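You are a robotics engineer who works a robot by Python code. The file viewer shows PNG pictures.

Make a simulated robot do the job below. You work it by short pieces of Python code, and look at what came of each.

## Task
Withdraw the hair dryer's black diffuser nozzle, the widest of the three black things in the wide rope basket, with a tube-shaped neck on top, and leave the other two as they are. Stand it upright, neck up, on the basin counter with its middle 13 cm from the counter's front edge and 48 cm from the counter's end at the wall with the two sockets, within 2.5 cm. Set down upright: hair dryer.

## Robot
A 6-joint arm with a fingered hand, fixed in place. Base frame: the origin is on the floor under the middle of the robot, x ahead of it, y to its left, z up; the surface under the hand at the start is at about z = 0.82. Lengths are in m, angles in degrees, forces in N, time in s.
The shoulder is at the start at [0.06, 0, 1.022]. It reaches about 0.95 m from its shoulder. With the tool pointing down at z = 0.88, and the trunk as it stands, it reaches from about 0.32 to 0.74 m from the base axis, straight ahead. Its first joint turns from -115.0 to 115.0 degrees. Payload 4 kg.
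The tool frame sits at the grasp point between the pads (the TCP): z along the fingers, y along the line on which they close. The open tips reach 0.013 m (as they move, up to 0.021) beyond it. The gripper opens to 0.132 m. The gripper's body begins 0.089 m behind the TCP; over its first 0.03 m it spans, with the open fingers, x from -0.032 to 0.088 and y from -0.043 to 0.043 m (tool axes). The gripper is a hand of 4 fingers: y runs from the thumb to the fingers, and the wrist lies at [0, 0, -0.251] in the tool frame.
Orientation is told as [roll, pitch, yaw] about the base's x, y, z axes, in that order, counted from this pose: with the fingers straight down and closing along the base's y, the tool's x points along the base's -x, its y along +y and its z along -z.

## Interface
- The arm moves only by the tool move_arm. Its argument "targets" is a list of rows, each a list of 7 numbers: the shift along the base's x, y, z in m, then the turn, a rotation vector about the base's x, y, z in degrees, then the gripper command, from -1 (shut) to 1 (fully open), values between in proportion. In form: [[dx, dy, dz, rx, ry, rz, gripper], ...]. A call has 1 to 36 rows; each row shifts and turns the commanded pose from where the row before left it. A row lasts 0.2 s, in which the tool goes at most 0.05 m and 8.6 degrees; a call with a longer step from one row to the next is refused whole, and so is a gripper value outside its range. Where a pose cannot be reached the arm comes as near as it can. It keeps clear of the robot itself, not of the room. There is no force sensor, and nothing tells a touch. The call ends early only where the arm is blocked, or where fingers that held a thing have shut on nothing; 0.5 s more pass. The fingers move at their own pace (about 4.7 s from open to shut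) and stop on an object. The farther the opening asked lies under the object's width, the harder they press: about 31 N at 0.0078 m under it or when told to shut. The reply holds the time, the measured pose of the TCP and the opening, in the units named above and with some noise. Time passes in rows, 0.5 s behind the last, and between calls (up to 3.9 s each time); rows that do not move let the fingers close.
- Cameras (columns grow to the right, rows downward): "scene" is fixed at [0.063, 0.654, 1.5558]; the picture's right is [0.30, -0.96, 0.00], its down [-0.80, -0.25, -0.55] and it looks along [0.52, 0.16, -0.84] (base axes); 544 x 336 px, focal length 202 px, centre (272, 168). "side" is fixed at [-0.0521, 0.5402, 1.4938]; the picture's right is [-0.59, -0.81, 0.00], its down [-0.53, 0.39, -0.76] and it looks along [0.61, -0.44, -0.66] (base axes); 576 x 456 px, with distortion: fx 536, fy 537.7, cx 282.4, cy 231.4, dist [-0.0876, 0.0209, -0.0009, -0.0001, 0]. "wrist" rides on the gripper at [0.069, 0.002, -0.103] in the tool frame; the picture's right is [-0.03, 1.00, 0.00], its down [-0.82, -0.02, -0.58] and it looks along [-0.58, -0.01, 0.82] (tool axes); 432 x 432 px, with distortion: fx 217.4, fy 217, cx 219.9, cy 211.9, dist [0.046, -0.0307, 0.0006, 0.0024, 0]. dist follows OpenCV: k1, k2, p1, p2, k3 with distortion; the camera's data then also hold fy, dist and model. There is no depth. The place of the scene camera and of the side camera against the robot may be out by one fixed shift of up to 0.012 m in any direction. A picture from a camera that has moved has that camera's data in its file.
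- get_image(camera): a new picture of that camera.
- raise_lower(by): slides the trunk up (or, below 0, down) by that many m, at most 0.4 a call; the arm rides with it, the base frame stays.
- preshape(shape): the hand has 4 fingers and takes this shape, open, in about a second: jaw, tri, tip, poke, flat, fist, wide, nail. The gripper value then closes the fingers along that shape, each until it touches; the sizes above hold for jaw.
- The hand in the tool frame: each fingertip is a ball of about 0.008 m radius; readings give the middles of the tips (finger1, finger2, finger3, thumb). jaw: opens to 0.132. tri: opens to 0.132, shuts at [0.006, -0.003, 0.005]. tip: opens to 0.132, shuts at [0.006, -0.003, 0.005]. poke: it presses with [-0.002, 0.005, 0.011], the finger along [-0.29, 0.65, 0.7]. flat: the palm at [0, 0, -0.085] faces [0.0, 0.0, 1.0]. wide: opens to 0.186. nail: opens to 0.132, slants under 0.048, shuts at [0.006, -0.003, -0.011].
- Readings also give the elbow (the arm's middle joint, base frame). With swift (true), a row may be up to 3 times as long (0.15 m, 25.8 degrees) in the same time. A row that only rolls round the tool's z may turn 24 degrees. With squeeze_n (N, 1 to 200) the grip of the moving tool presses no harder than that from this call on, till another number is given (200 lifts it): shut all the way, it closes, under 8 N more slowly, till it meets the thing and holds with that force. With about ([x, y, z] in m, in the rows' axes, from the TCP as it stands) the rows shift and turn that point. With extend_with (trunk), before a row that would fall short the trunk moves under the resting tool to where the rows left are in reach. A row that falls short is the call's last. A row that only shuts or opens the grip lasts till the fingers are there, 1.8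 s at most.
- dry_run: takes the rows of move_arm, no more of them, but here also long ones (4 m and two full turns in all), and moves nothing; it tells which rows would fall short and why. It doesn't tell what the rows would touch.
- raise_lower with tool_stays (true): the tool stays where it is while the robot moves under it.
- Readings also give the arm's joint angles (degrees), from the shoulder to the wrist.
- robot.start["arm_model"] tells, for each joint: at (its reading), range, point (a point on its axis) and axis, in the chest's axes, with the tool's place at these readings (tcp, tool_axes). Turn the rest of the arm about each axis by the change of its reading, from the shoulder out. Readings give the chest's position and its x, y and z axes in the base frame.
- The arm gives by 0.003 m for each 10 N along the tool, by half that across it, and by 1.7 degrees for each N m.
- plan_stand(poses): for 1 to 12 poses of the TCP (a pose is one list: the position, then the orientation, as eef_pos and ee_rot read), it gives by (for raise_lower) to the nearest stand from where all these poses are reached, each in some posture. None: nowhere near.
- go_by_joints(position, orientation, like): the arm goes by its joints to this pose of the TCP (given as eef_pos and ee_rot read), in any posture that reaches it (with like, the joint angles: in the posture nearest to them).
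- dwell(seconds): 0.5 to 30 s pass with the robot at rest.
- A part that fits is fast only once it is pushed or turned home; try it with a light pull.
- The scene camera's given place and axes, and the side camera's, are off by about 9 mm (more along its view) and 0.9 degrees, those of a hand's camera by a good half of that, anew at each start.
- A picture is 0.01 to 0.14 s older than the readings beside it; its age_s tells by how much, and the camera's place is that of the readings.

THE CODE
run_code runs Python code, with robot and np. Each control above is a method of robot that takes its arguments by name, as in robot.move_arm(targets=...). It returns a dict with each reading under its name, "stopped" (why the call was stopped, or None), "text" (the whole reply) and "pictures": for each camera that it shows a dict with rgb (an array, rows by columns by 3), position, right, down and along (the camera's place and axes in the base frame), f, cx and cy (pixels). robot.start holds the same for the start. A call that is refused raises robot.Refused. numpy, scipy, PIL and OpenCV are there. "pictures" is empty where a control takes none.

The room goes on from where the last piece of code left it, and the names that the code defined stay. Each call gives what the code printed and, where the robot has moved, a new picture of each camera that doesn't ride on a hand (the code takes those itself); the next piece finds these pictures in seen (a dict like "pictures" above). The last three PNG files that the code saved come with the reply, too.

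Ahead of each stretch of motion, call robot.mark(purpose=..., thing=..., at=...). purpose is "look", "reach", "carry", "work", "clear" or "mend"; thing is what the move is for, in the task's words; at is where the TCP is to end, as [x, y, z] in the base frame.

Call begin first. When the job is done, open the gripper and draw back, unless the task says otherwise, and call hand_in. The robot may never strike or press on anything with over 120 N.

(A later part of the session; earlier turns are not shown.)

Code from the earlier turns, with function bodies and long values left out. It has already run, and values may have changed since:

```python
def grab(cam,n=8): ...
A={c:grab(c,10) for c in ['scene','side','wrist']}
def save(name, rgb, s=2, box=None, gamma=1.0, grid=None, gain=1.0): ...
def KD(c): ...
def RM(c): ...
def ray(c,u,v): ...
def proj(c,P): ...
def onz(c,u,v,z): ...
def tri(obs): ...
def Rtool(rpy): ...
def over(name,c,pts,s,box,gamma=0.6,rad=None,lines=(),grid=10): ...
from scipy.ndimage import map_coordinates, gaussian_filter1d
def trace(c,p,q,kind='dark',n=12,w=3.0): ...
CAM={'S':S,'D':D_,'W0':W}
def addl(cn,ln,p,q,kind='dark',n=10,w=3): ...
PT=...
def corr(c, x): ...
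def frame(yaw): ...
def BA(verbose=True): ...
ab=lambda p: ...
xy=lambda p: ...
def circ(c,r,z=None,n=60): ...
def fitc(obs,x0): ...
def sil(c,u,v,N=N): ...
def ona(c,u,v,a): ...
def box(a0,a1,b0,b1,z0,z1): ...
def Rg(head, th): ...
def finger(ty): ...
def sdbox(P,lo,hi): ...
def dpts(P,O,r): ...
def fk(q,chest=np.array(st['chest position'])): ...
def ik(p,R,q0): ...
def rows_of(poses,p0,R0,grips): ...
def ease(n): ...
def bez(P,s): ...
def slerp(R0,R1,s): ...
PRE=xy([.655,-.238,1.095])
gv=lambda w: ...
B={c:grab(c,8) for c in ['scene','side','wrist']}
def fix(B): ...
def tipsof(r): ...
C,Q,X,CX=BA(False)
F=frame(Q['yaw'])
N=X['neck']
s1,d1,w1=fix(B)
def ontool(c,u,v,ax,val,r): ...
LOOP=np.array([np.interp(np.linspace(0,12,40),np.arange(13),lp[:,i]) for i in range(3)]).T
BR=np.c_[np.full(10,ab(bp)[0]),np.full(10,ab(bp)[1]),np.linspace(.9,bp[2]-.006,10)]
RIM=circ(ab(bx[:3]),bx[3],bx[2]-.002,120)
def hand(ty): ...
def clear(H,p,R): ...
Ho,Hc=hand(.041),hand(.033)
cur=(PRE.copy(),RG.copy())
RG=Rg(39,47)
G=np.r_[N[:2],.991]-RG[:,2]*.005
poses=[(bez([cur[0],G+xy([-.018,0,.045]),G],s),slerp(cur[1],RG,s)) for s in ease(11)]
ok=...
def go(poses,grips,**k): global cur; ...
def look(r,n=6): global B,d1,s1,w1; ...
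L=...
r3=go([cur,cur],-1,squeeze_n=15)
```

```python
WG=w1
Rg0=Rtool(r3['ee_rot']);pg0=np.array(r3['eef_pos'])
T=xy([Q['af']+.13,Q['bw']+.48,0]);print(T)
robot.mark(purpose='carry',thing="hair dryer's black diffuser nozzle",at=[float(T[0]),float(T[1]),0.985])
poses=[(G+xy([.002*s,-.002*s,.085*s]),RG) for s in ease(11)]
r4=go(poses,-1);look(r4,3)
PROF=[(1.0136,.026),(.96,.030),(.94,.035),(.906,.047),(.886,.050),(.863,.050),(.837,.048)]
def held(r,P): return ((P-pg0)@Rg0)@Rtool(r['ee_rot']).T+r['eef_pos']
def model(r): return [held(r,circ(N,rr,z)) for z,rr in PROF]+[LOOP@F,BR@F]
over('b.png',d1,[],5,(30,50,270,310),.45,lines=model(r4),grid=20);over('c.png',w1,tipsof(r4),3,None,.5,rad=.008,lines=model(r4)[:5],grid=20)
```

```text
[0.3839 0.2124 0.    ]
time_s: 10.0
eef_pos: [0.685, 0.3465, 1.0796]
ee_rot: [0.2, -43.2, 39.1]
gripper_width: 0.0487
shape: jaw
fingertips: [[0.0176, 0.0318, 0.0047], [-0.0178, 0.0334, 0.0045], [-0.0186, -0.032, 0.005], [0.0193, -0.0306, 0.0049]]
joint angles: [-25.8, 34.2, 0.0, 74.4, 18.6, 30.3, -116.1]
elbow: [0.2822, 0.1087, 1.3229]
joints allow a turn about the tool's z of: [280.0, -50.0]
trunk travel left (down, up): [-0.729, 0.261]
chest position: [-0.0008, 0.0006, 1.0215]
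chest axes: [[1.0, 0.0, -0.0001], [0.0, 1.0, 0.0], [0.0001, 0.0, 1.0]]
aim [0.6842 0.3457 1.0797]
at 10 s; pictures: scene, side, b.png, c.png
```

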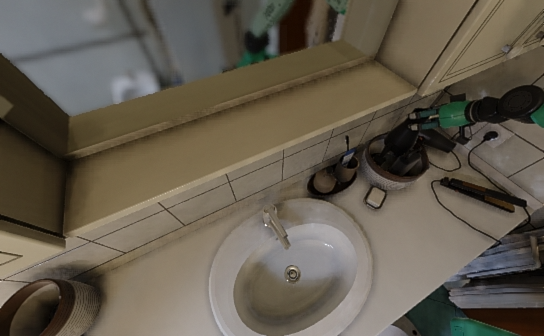

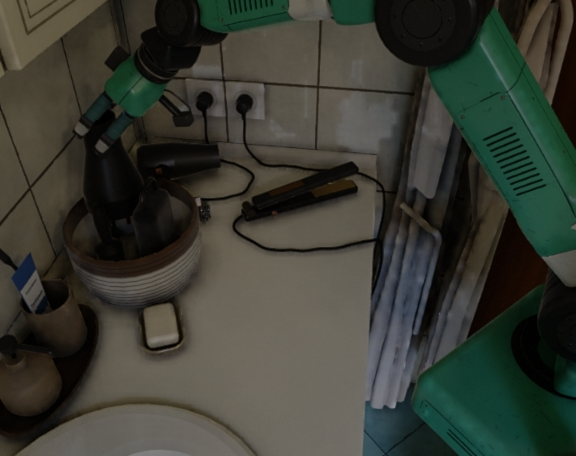

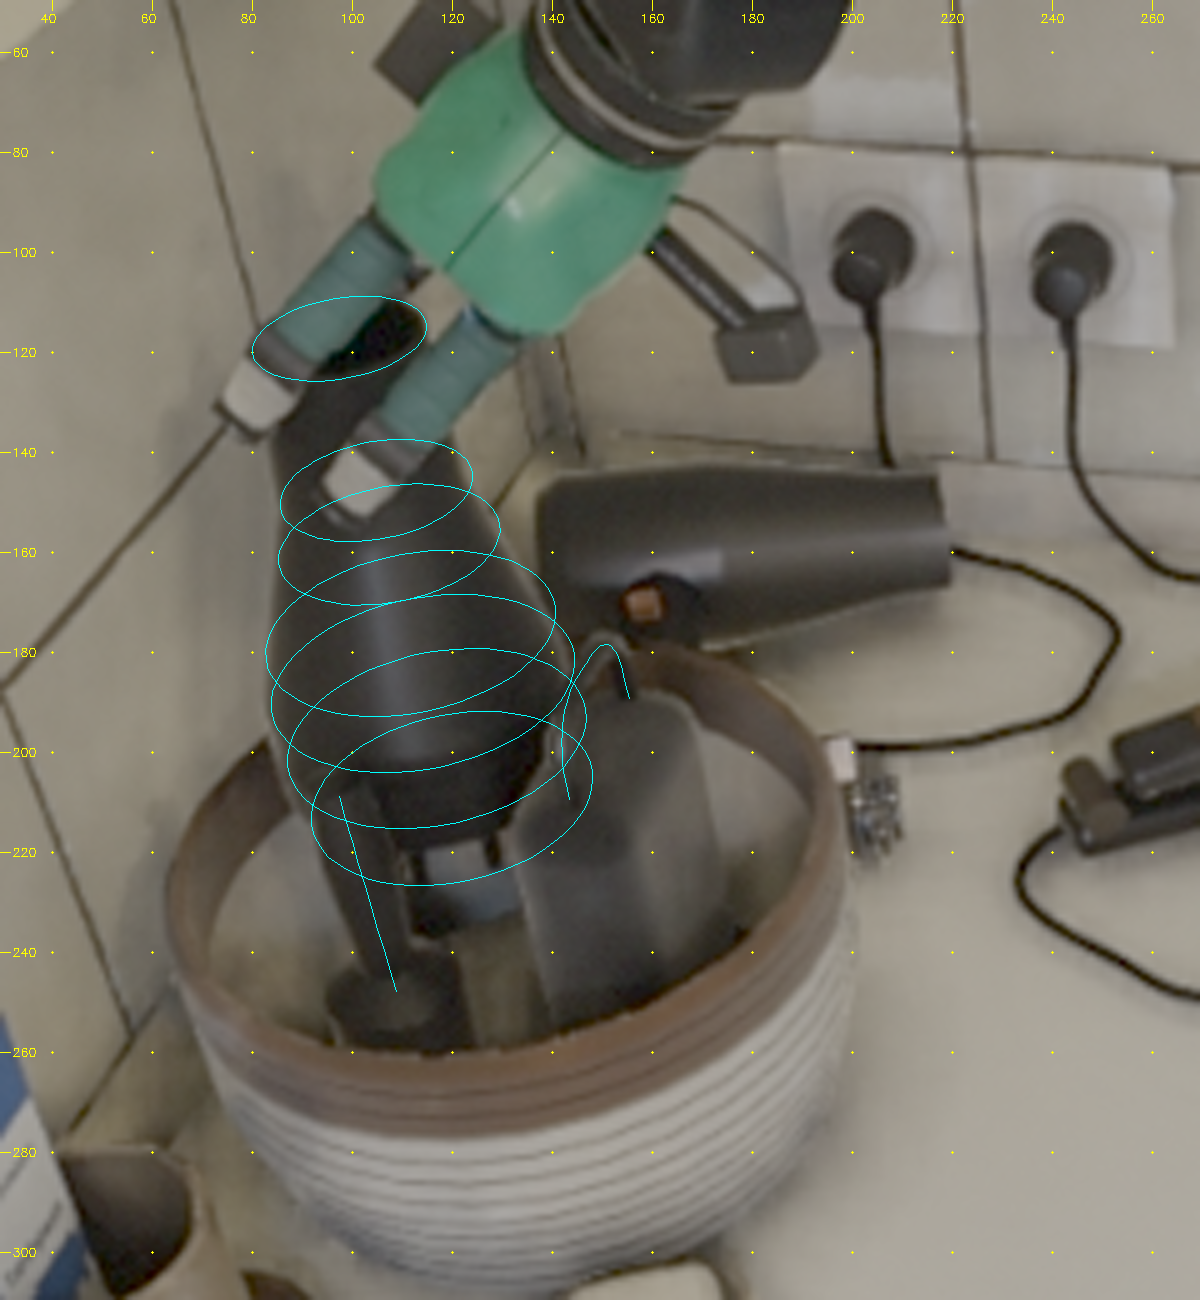

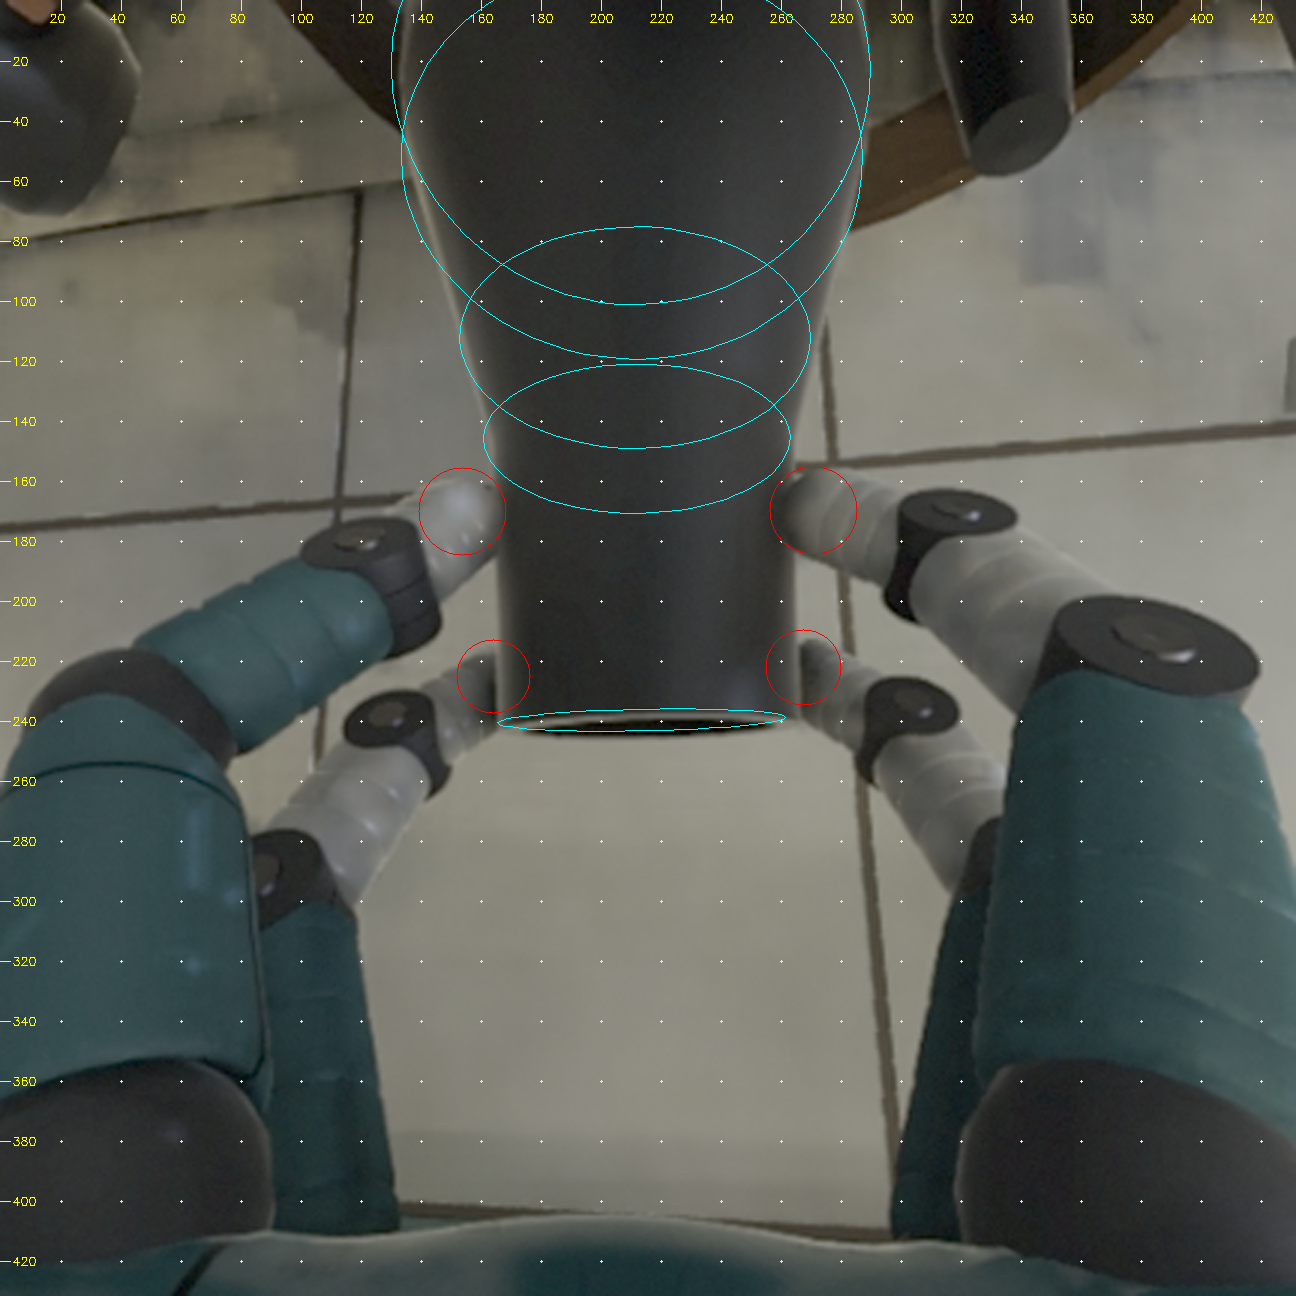

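```python
from scipy.interpolate import PchipInterpolator
def onzab(c,u,v,z):return ab(onz(c,u,v,z))
print('upstand foot',onzab(d1,375.5,170,.818),onzab(d1,235,156,.818),onzab(s1,534,209.5,.818))
TA=np.array([Q['af']+.13,-.599+.48]);T=xy([*TA,0])
belly=np.r_[N[:2],.87];bt=(belly-G)@RG
DP=np.vstack([circ(N,rr,z,24) for z,rr in PROF+[(.92,.043),(.85,.048),(.823,.045)]]);DH=np.c_[(DP-G)@RG,np.zeros(len(DP))]
a0=ab(cur[0]+RG@bt)
WP=np.array([[a0[0],a0[1],.085,39,47],[.733,-.243,.12,39,44],[.733,-.256,.153,39,39],[.717,-.302,.163,38,38],[.66,-.335,.163,34,40],[.58,-.32,.16,27,45],[.50,-.245,.145,14,47],[.44,-.155,.10,3,47],[TA[0]+.002,TA[1]-.004,.055,0,47],[*TA,.025,0,47]])
dur=np.r_[0,np.cumsum([3,3,3,3,3,3.5,3.5,3,2.5])];dur/=dur[-1]
sp=PchipInterpolator(dur,WP)
poses=[]
for s in ease(32):
    w=sp(s);R=Rg(w[3],w[4]);poses.append((xy([w[0],w[1],.87+w[2]])-R@bt,R))
q=r4['joint angles']
for p,R in poses:
    q,e=ik(p,R,q);c=clear(Hc,p,R);d=clear(DH,p,R)
    print(ab(p).round(3),q.round(0),'hand',c['cab'],c['knob'],'diff',list(d.values())[:5])
rows=rows_of(poses,*cur,-1);print(np.linalg.norm(np.array(rows)[:,:3],axis=1).round(3))
print(robot.dry_run(targets=rows+[[0,0,-.04,0,0,0,-1]])['text'])
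```

```text
upstand foot [ 0.2929 -0.5782  0.818 ] [ 0.6137 -0.586   0.818 ] [ 0.296  -0.5827  0.818 ]
[ 0.728 -0.24   1.082] [ -26.   34.    0.   74.   18.   31. -115.] hand 46 67 diff [4, 23, 14, 9, 171]
[ 0.727 -0.24   1.089] [ -26.   34.    0.   74.   18.   31. -115.] hand 45 65 diff [4, 22, 14, 8, 164]
[ 0.726 -0.24   1.098] [ -26.   33.    0.   74.   19.   31. -116.] hand 37 63 diff [5, 23, 15, 9, 154]
[ 0.724 -0.241  1.109] [ -25.   32.    0.   74.   19.   31. -117.] hand 29 62 diff [7, 24, 17, 9, 143]
[ 0.722 -0.243  1.12 ] [ -25.   31.    0.   75.   21.   30. -118.] hand 24 61 diff [9, 25, 19, 15, 132]
[ 0.718 -0.246  1.131] [ -24.   29.    0.   77.   23.   29. -121.] hand 23 64 diff [11, 27, 24, 25, 119]
[ 0.714 -0.25   1.141] [ -24.   28.    0.   78.   26.   27. -124.] hand 21 68 diff [16, 29, 29, 34, 108]
[ 0.712 -0.256  1.147] [ -23.   28.    0.   78.   28.   27. -126.] hand 20 72 diff [20, 31, 36, 38, 102]
[ 0.708 -0.269  1.151] [ -21.   28.    0.   77.   30.   28. -128.] hand 20 64 diff [23, 37, 49, 40, 97]
[ 0.701 -0.286  1.155] [ -19.   28.    0.   77.   32.   29. -131.] hand 23 59 diff [28, 42, 67, 41, 94]
[ 0.694 -0.3    1.156] [ -18.   27.    0.   77.   34.   29. -133.] hand 29 60 diff [34, 47, 82, 41, 93]
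[ 0.681 -0.313  1.156] [ -16.   26.    0.   79.   35.   30. -134.] hand 40 66 diff [38, 49, 96, 40, 93]
[ 0.664 -0.325  1.156] [ -15.   25.    0.   81.   34.   30. -134.] hand 55 74 diff [42, 52, 111, 41, 93]
[ 0.644 -0.331  1.156] [ -13.   23.    0.   83.   33.   30. -133.] hand 71 84 diff [45, 54, 123, 43, 93]
[ 0.624 -0.33   1.156] [ -13.   20.    0.   87.   31.   29. -130.] hand 82 94 diff [44, 53, 131, 44, 96]
[ 0.602 -0.326  1.156] [ -13.   18.    0.   90.   26.   29. -125.] hand 95 106 diff [43, 55, 140, 45, 105]
[ 0.58  -0.32   1.155] [ -13.   15.    0.   94.   21.   29. -119.] hand 109 120 diff [48, 62, 151, 45, 117]
[ 0.559 -0.31   1.153] [ -14.   11.    0.   98.   16.   28. -112.] hand 125 137 diff [55, 71, 161, 45, 132]
[ 0.538 -0.292  1.15 ] [ -17.    8.    0.  103.    8.   26. -100.] hand 141 157 diff [61, 78, 166, 46, 149]
[ 0.518 -0.269  1.146] [-20.   4.   0. 108.  -4.  25. -84.] hand 157 175 diff [71, 89, 172, 48, 167]
[ 0.499 -0.245  1.14 ] [-24.   0.   0. 113. -17.  25. -67.] hand 173 188 diff [86, 102, 181, 53, 185]
[ 0.48  -0.22   1.132] [-29.  -2.   0. 118. -30.  26. -49.] hand 191 206 diff [104, 120, 191, 62, 205]
[ 0.461 -0.193  1.12 ] [-36.  -5.   0. 123. -42.  29. -31.] hand 210 228 diff [121, 138, 204, 77, 227]
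[ 0.446 -0.168  1.106] [-42.  -6.   0. 127. -50.  33. -16.] hand 227 250 diff [135, 154, 217, 92, 248]
[ 0.436 -0.15   1.092] [-46.  -6.   0. 130. -55.  35.  -6.] hand 241 268 diff [146, 165, 227, 104, 264]
[ 0.429 -0.137  1.078] [-50.  -5.   0. 132. -59.  37.   2.] hand 253 283 diff [155, 174, 235, 112, 278]
[ 0.424 -0.126  1.064] [-53.  -4.   0. 134. -62.  38.   9.] hand 265 298 diff [162, 183, 242, 119, 292]
[ 0.421 -0.121  1.05 ] [-54.  -3.   0. 136. -65.  38.  15.] hand 275 309 diff [166, 189, 245, 124, 303]
[ 0.42  -0.118  1.038] [-55.  -2.   0. 138. -68.  37.  19.] hand 283 318 diff [168, 192, 247, 125, 312]
[ 0.419 -0.117  1.028] [-55.  -1.   0. 139. -71.  36.  23.] hand 290 325 diff [169, 195, 247, 127, 319]
[ 0.419 -0.117  1.022] [-55.   0.   0. 140. -73.  36.  26.] hand 294 328 diff [169, 196, 248, 128, 324]
[ 0.419 -0.117  1.02 ] [-55.   0.   0. 140. -73.  36.  26.] hand 295 330 diff [169, 197, 248, 129, 325]
[0.003 0.006 0.01  0.011 0.011 0.013 0.012 0.009 0.014 0.018 0.016 0.018
 0.021 0.02  0.02  0.022 0.023 0.024 0.028 0.031 0.031 0.032 0.035 0.033
 0.024 0.021 0.019 0.015 0.012 0.01  0.006 0.002]
every row is in reach
fingertips at the last pose, as now bent (base frame): [[0.37, 0.247, 0.964], [0.396, 0.248, 0.988], [0.396, 0.183, 0.988], [0.369, 0.184, 0.963]]
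at 10 s; pictures: scene, side
```

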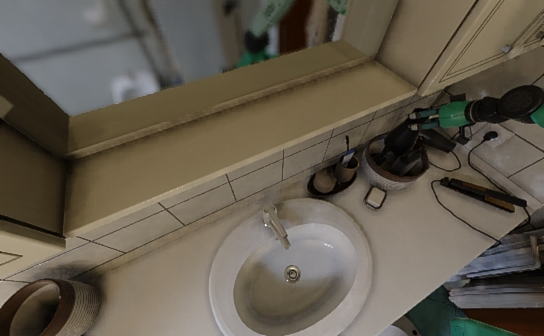

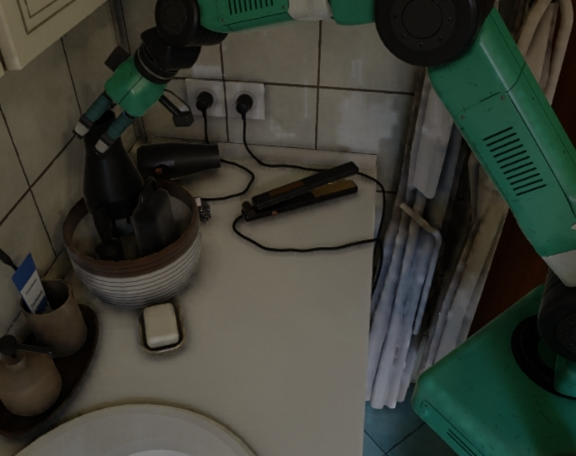

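```python
TA=np.array([Q['af']+.13,-.595+.48]);T=xy([*TA,0])
WP[-2,:2]=TA+[.002,-.004];WP[-1,:2]=TA
sp=PchipInterpolator(dur,WP);poses=[]
for s in ease(32):
    w=sp(s);R=Rg(w[3],w[4]);poses.append((xy([w[0],w[1],.87+w[2]])-R@bt,R))
robot.mark(purpose='carry',thing="hair dryer's black diffuser nozzle",at=[float(poses[-1][0][0]),float(poses[-1][0][1]),0.985])
r5=go(poses,-1);look(r5,6)
edge=[np.array([[Q['af'],b,.8195] for b in np.linspace(-.58,.1,20)])@F,circ([*T[:2],.8195],.04)]
over('a.png',s1,[],7,(380,160,544,290),.5,lines=model(r5)[:7]+edge)
over('b.png',d1,[],5,(190,170,400,380),.45,lines=model(r5)[:7]+edge,grid=20);over('c.png',w1,tipsof(r5),3,None,.5,rad=.008,lines=model(r5)[:5],grid=20)
```

```text
time_s: 16.9
eef_pos: [0.3773, 0.2179, 1.0195]
ee_rot: [0.1, -42.9, 0.1]
gripper_width: 0.0487
shape: jaw
fingertips: [[0.0176, 0.0318, 0.0047], [-0.0178, 0.0334, 0.0045], [-0.0186, -0.032, 0.005], [0.0193, -0.0306, 0.0049]]
joint angles: [-56.0, 0.7, 0.0, 139.7, -72.9, 36.1, 26.4]
elbow: [0.0822, 0.035, 1.4092]
joints allow a turn about the tool's z of: [140.0, -200.0]
trunk travel left (down, up): [-0.729, 0.261]
chest position: [-0.0008, 0.0006, 1.0215]
chest axes: [[1.0, 0.0, -0.0001], [0.0, 1.0, 0.0], [0.0001, 0.0, 1.0]]
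aim [0.376  0.2169 1.0197]
at 17 s; pictures: scene, side, a.png, b.png, c.png
```

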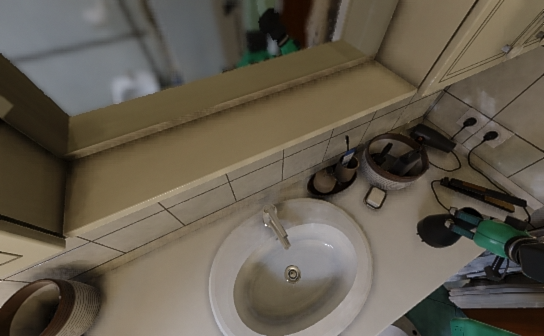

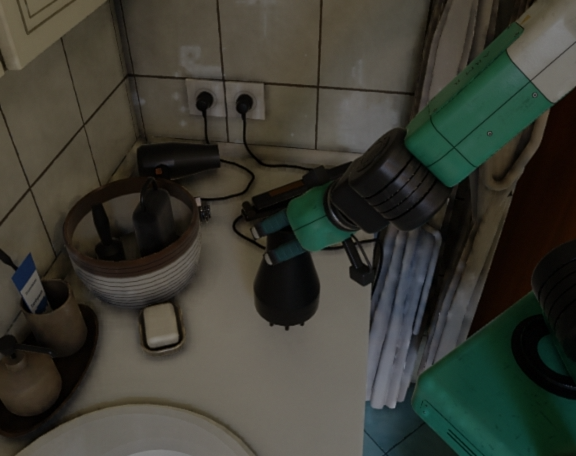

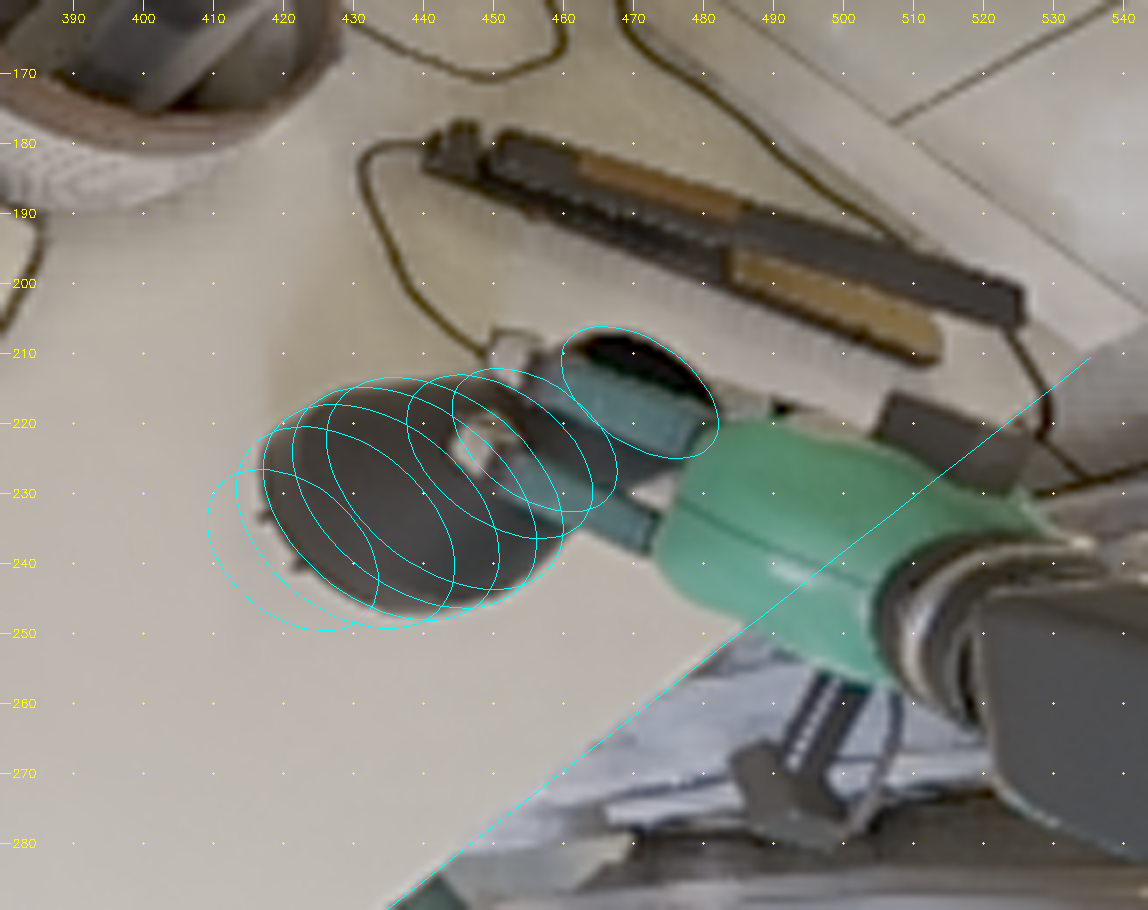

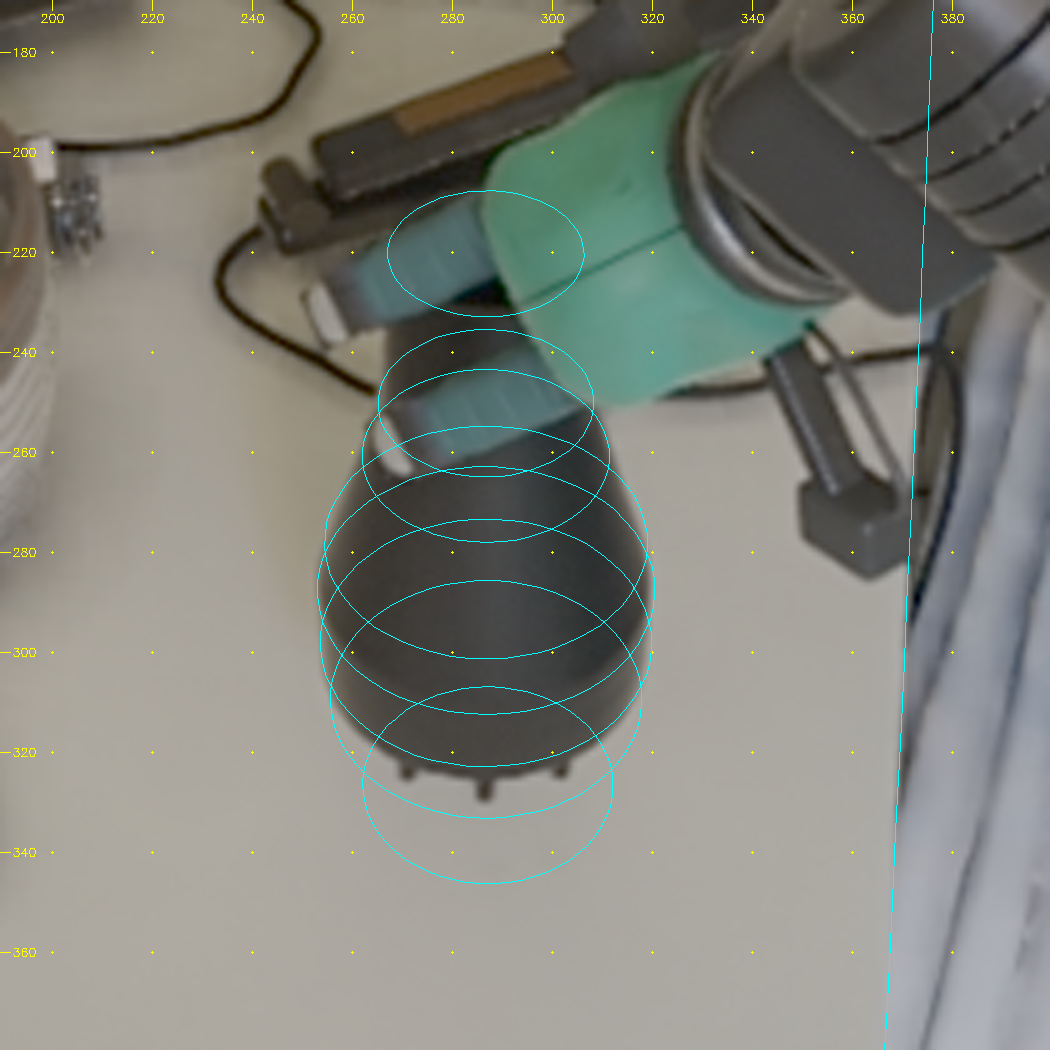

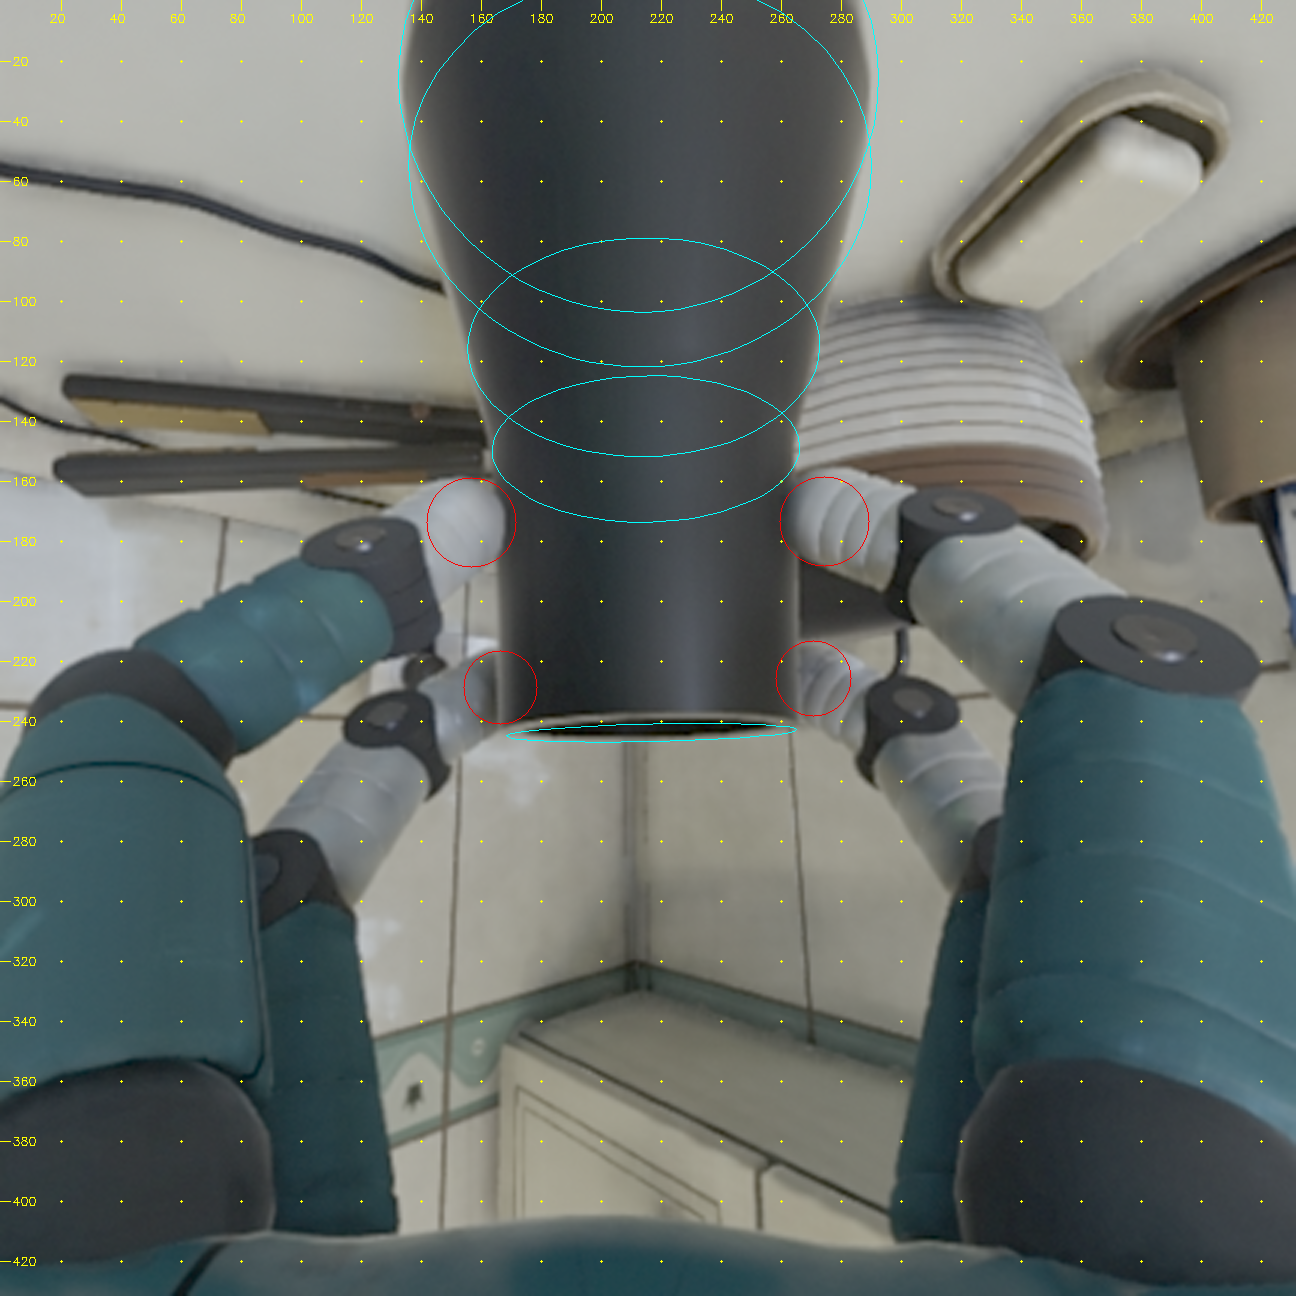

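```python
CAM['W2']=B['wrist']
addl('W2','vA',(263.5,250),(270,342),n=6);addl('W2','v1',(153,252),(147.5,402),n=8);addl('W2','v2',(74.5,175),(72.5,195),n=3);addl('W2','sideH',(72,237),(110,238.5),n=4);addl('W2','backH',(421,221.5),(428,221),n=2)
PT['sbtn'].append(('W2',139.5,136.2))
C,Q2,X2,CX2=BA(False)
for k in ['sbtn','soap','cord','neck']:print(k,X2[k],[(proj(C[c],X2[k])[0]-[u,v]).round(1) for c,u,v in PT[k]])
def poly(c,pts,n=5,w=2):return np.vstack([trace(c,a,b,'dark',n,w) for a,b in zip(pts[:-1],pts[1:])])
cw=np.array([(3,56.3),(20,59.3),(40,62.5),(60,65.7),(80,72.5),(100,79),(120,84.5),(140,93.5)])
cd=poly(A['side'],[(236,233),(250,241),(265,248),(285,249.7),(305,250),(335,247.5),(355,242.5),(372,240)])
cs=poly(A['scene'],[(437.5,199.5),(450,211.5),(460,220),(475,229.5),(495,239)])
c0=poly(A['wrist'],[(93,180),(108,185.5),(120,192),(132,198),(141,205),(150,219)])
def dpoly(P,L):
    a,b=L[:-1],L[1:];d=b-a;t=np.clip(((P[:,None]-a)*d).sum(2)/((d*d).sum(1)+1e-12),0,1);return np.linalg.norm(P[:,None]-a-t[...,None]*d,axis=2).min(1)
for z in np.arange(.808,.83,.002):
    f=lambda c,p:np.array([onz(c,u,v,z) for u,v in p])
    print(round(z,3),dpoly(f(C['W2'],cw),f(C['D'],cd)).mean().round(4),dpoly(f(C['W2'],cw),f(C['S'],cs)).mean().round(4),dpoly(f(C['W2'],cw[3:]),f(C['W0'],c0)).mean().round(4))
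ax=held(r5,np.array([np.r_[N[:2],.83]]))[0];print('axis',ax,ab(ax))
for z in(.84,.845,.85,.855,.86):
    P=np.array([onz(d1,286.6,328.2,z),onz(d1,271,324,z),onz(d1,301.7,323.6,z),onz(s1,417.3,233.2,z),onz(s1,422.2,240.4,z)])-ax
    print(z,np.linalg.norm(P[:,:2],axis=1),np.degrees(np.arctan2(P[:,1],P[:,0])).round(0))
save('a.png',B['side']['rgb'],12,(245,280,330,345),.5,10);
```

```text
[[-0.3698  0.7543 -0.0583 -0.0098  0.0158 -0.0178]
 [ 0.0706  0.2002 -0.1441  0.0032  0.0038 -0.0049]
 [ 0.0247  0.1949 -0.3346  0.0035  0.0001  0.0022]]
{'yaw': (np.float64(45.0758), np.float64(0.114)), 'af': (np.float64(0.2921), np.float64(0.001)), 'zc': (np.float64(0.8196), np.float64(0.0026)), 'aw': (np.float64(0.8489), np.float64(0.0006)), 'zt': (np.float64(0.9959), np.float64(0.0007)), 'bw': (np.float64(-0.6013), np.float64(0.0023)), 'bA': (np.float64(-0.3845), np.float64(0.0019)), 'bB': (np.float64(-0.1842), np.float64(0.0015)), 'bC': (np.float64(0.0157), np.float64(0.0017)), 'bD': (np.float64(0.2159), np.float64(0.0021)), 'bE': (np.float64(0.416), np.float64(0.0021)), 'bF': (np.float64(0.6162), np.float64(0.0025)), 'a1': (np.float64(0.6325), np.float64(0.0008)), 'a2': (np.float64(0.4315), np.float64(0.0008)), 'zu': (np.float64(0.8441), np.float64(0.0011)), 'acab': (np.float64(0.676), np.float64(0.002)), 'zcab': (np.float64(1.2766), np.float64(0.0016))}
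sbtn [0.6211 0.0712 0.824 ] [array([0.3, 0.2]), array([0.7, 0.2]), array([-0.1,  0.1]), array([-0.3,  0.3])]
soap [0.4906 0.3828 0.8418] [array([0.4, 0.1]), array([-0.4,  0. ]), array([-0.2, -0.1])]
cord [ 0.4466 -0.0473  0.8157] [array([-0., -0.]), array([-0.,  0.]), array([-0.1,  0. ])]
neck [0.6844 0.3482 1.0135] [array([0.2, 0.2]), array([0.2, 0.7]), array([0.1, 0.2]), array([-0.1,  0.2])]
0.808 0.0014 0.0033 0.0109
0.81 0.001 0.0027 0.0103
0.812 0.0007 0.0021 0.0098
0.814 0.0003 0.0015 0.0093
0.816 0.0003 0.0009 0.0088
0.818 0.0004 0.0004 0.0085
0.82 0.0007 0.0004 0.0088
0.822 0.001 0.001 0.0095
0.824 0.0014 0.0016 0.0102
0.826 0.0017 0.0022 0.011
0.828 0.002 0.0028 0.0117
axis [0.3788 0.2181 0.8564] [ 0.422  -0.1137  0.8564]
0.84 [0.0199 0.0271 0.0257 0.0228 0.0193] [ 143.   79. -151.   80.  154.]
0.845 [0.0239 0.029  0.0275 0.0254 0.0227] [ 143.   87. -159.   87.  150.]
0.85 [0.0279 0.0312 0.0298 0.0283 0.0262] [ 143.   93. -166.   92.  147.]
0.855 [0.0319 0.0338 0.0324 0.0313 0.0297] [ 143.   99. -172.   96.  144.]
0.86 [0.036  0.0367 0.0353 0.0345 0.0333] [ 143.  103. -177.   99.  142.]
at 17 s; pictures: a.png
```

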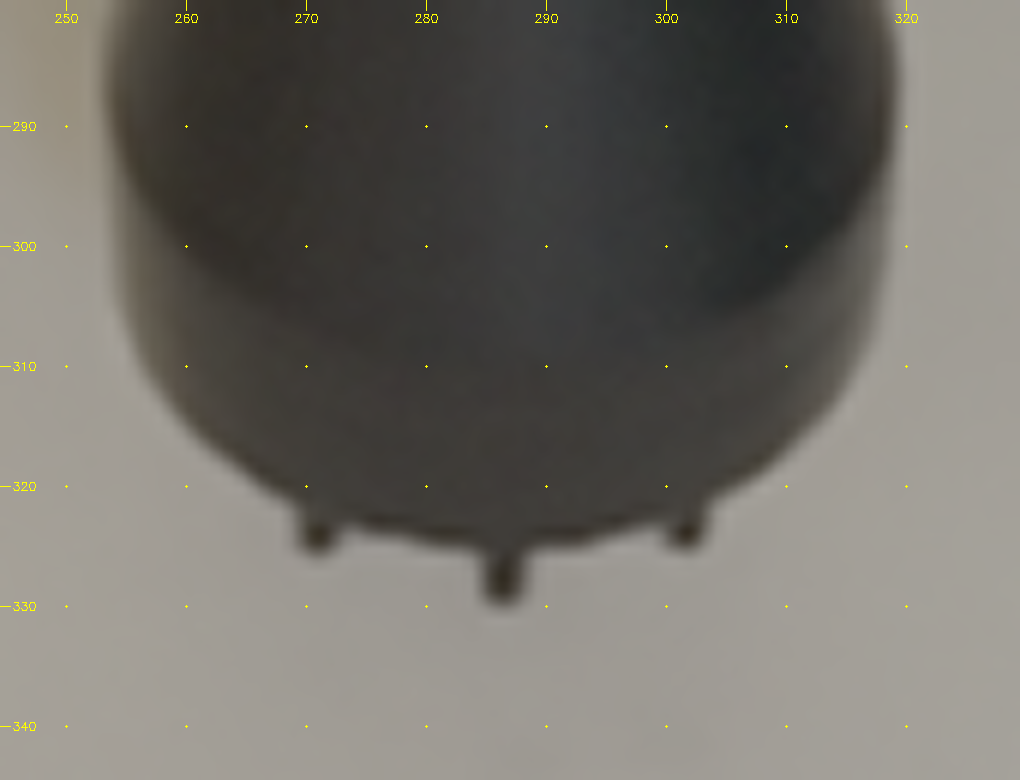

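```python
B5=B
def rimrow(img):
    g=img.mean(2)[228:258,200:232].mean(1);s=np.arange(0,29,.05);p=map_coordinates(g,[s],order=3);d=gaussian_filter1d(p,12,order=1);return 228+s[np.argmax(d)]
def edges(img,v):
    g=img.mean(2)[v-3:v+4].mean(0);d=gaussian_filter1d(map_coordinates(g,[np.arange(120,300,.1)],order=3),8,order=1);return round(120+.1*np.argmin(d),1),round(120+.1*np.argmax(d),1)
def pinrow(img):
    g=img.mean(2)[320:360,286:289].mean(1);s=np.arange(0,39,.05);p=map_coordinates(g,[s],order=3);d=gaussian_filter1d(p,12,order=1);return 320+s[np.argmax(d)]
def status(B):print('rim',rimrow(B['wrist']['rgb']),edges(B['wrist']['rgb'],10),'pin',pinrow(B['side']['rgb']),'camz',B['wrist']['position'])
status(B5)
p=cur[0].copy()
r6=go([(p+[0,0,-.038*s],cur[1]) for s in (.15,.4,.65,.83,.94,1)],-1);look(r6,6);status(B)
pin=onz(d1,286.6,pinrow(B5['side']['rgb']),.857)
print([(d,proj(d1,pin-[0,0,d])[0].round(2)) for d in(.034,.036,.038,.040,.042,.044,.046)])
save('a.png',B['side']['rgb'],7,(225,215,375,365),.5,10);save('c.png',B['wrist']['rgb'],2,None,.5,20);
```

```text
rim 245.35 (np.float64(136.0), np.float64(286.8)) pin 329.95 camz [0.2562 0.2185 1.0477]
time_s: 18.6
eef_pos: [0.3775, 0.2183, 0.9854]
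ee_rot: [0.1, -43.1, 0.1]
gripper_width: 0.0487
shape: jaw
fingertips: [[0.0176, 0.0318, 0.0047], [-0.0178, 0.0334, 0.0045], [-0.0186, -0.032, 0.005], [0.0193, -0.0306, 0.0049]]
joint angles: [-56.2, 5.6, 0.0, 143.4, -85.0, 34.6, 41.3]
elbow: [0.1044, 0.0618, 1.4064]
joints allow a turn about the tool's z of: [130.0, -210.0]
trunk travel left (down, up): [-0.729, 0.261]
chest position: [-0.0012, 0.0003, 1.0216]
chest axes: [[1.0, 0.0, 0.0003], [0.0, 1.0, 0.0004], [-0.0003, -0.0004, 1.0]]
aim [0.376  0.2169 0.9817]
rim 246.2 (np.float64(135.1), np.float64(287.1)) pin 344.2 camz [0.2561 0.2204 1.0139]
[(0.034, array([286.56, 343.86])), (0.036, array([286.56, 344.65])), (0.038, array([286.56, 345.44])), (0.04, array([286.56, 346.23])), (0.042, array([286.55, 347.01])), (0.044, array([286.55, 347.8 ])), (0.046, array([286.55, 348.58]))]
at 19 s; pictures: scene, side, a.png, c.png
```

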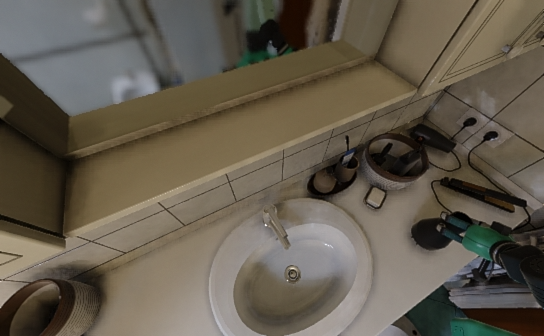

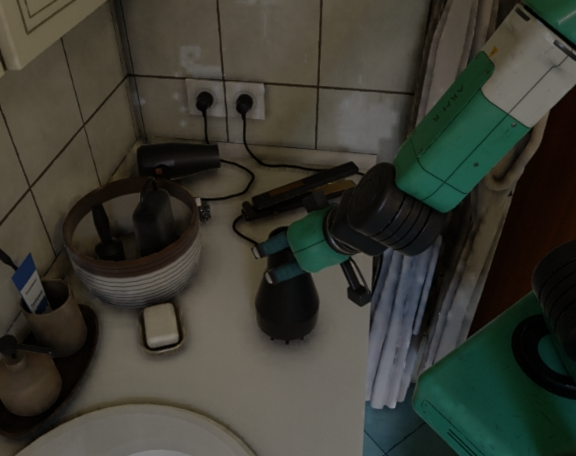

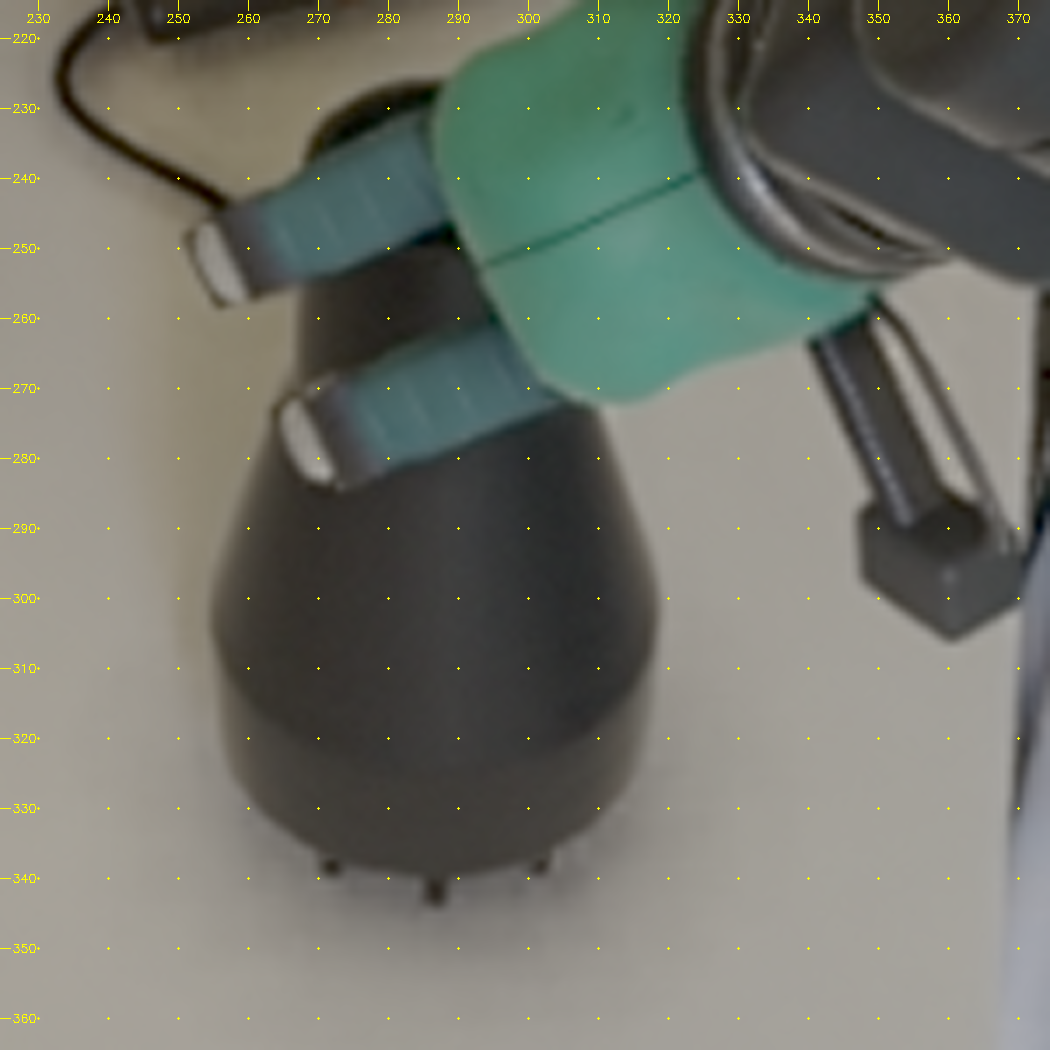

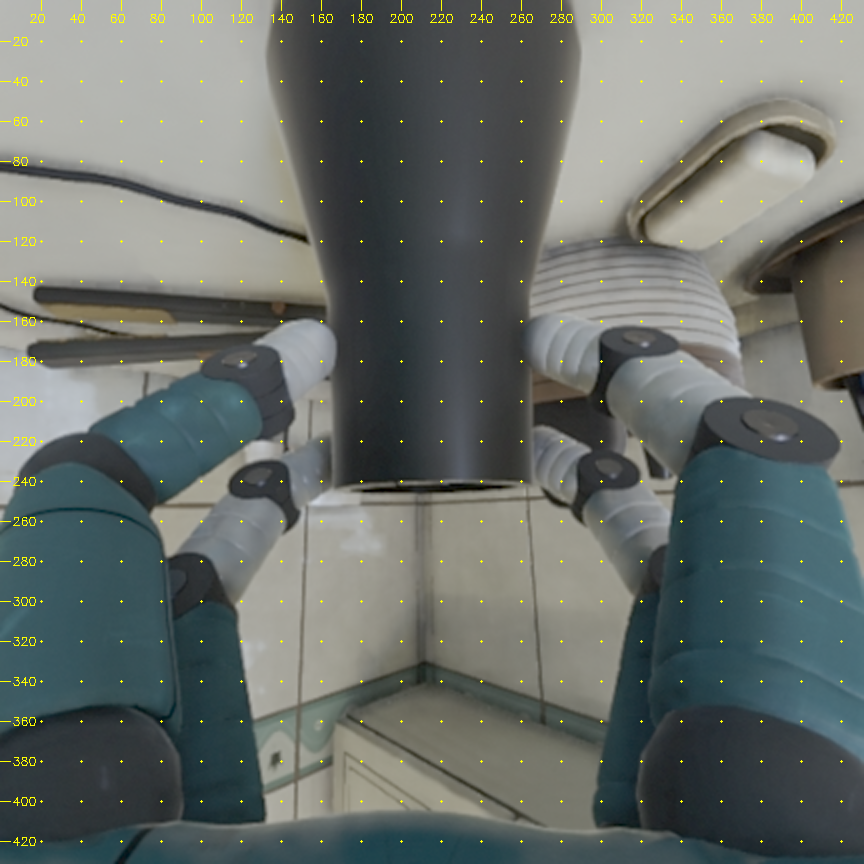

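```python
p=cur[0]+[0,0,.002];R=cur[1];E=p+[-.05,0,.115]
poses=[(p,R),(p,R),(p,R)]+[(p+(E-p)*s,R) for s in ease(8)]
gr=[gv(.075)]*3+list(np.linspace(gv(.075),1,9)[1:])
dr=robot.dry_run(targets=rows_of(poses,*cur,gr))['text'];print(dr)
if dr.startswith('every row'):
    robot.mark(purpose='clear',thing="hair dryer's black diffuser nozzle",at=[float(v) for v in E])
    r7=go(poses[:3],gr[:3])
    if r7['gripper_width']>.066:
        r8=go(poses[3:],gr[3:]);look(r8,6)
        save('a.png',B['side']['rgb'],2.5,None,.55,20);save('b.png',B['scene']['rgb'],6,(344,110,544,290),.55,10);save('c.png',B['wrist']['rgb'],3,None,.55,20)
```

```text
every row is in reach
fingertips at the last pose, as now bent (base frame): [[0.317, 0.25, 1.083], [0.343, 0.251, 1.108], [0.343, 0.186, 1.108], [0.316, 0.187, 1.082]]
time_s: 19.6
eef_pos: [0.3762, 0.2179, 0.9833]
ee_rot: [0.1, -42.8, 0.1]
gripper_width: 0.0746
shape: jaw
fingertips: [[0.0183, 0.0444, 0.0044], [-0.0175, 0.0454, 0.005], [-0.0179, -0.0456, 0.0047], [0.0189, -0.0458, 0.0053]]
joint angles: [-56.2, 5.6, 0.0, 143.6, -85.0, 34.4, 41.4]
elbow: [0.1032, 0.0643, 1.4042]
joints allow a turn about the tool's z of: [130.0, -210.0]
trunk travel left (down, up): [-0.729, 0.261]
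chest position: [-0.0009, 0.0006, 1.0214]
chest axes: [[1.0, 0.0, 0.0], [0.0, 1.0, 0.0], [0.0, 0.0, 1.0]]
aim [0.376  0.2169 0.9837]
time_s: 21.6
eef_pos: [0.3255, 0.2174, 1.1]
ee_rot: [0.1, -42.8, 0.1]
gripper_width: 0.1307
shape: jaw
fingertips: [[0.0183, 0.0742, 0.0055], [-0.0182, 0.0732, 0.0051], [-0.0176, -0.0737, 0.0043], [0.0192, -0.074, 0.0055]]
joint angles: [-66.3, -10.8, 0.0, 133.0, -52.7, 51.4, 8.2]
elbow: [0.0433, -0.0322, 1.4131]
joints allow a turn about the tool's z of: [160.0, -180.0]
trunk travel left (down, up): [-0.729, 0.261]
chest position: [-0.001, 0.0005, 1.0215]
chest axes: [[1.0, 0.0, 0.0001], [0.0, 1.0, 0.0001], [-0.0001, -0.0001, 1.0]]
aim [0.326  0.2169 1.0987]
at 22 s; pictures: scene, side, a.png, b.png, c.png
```

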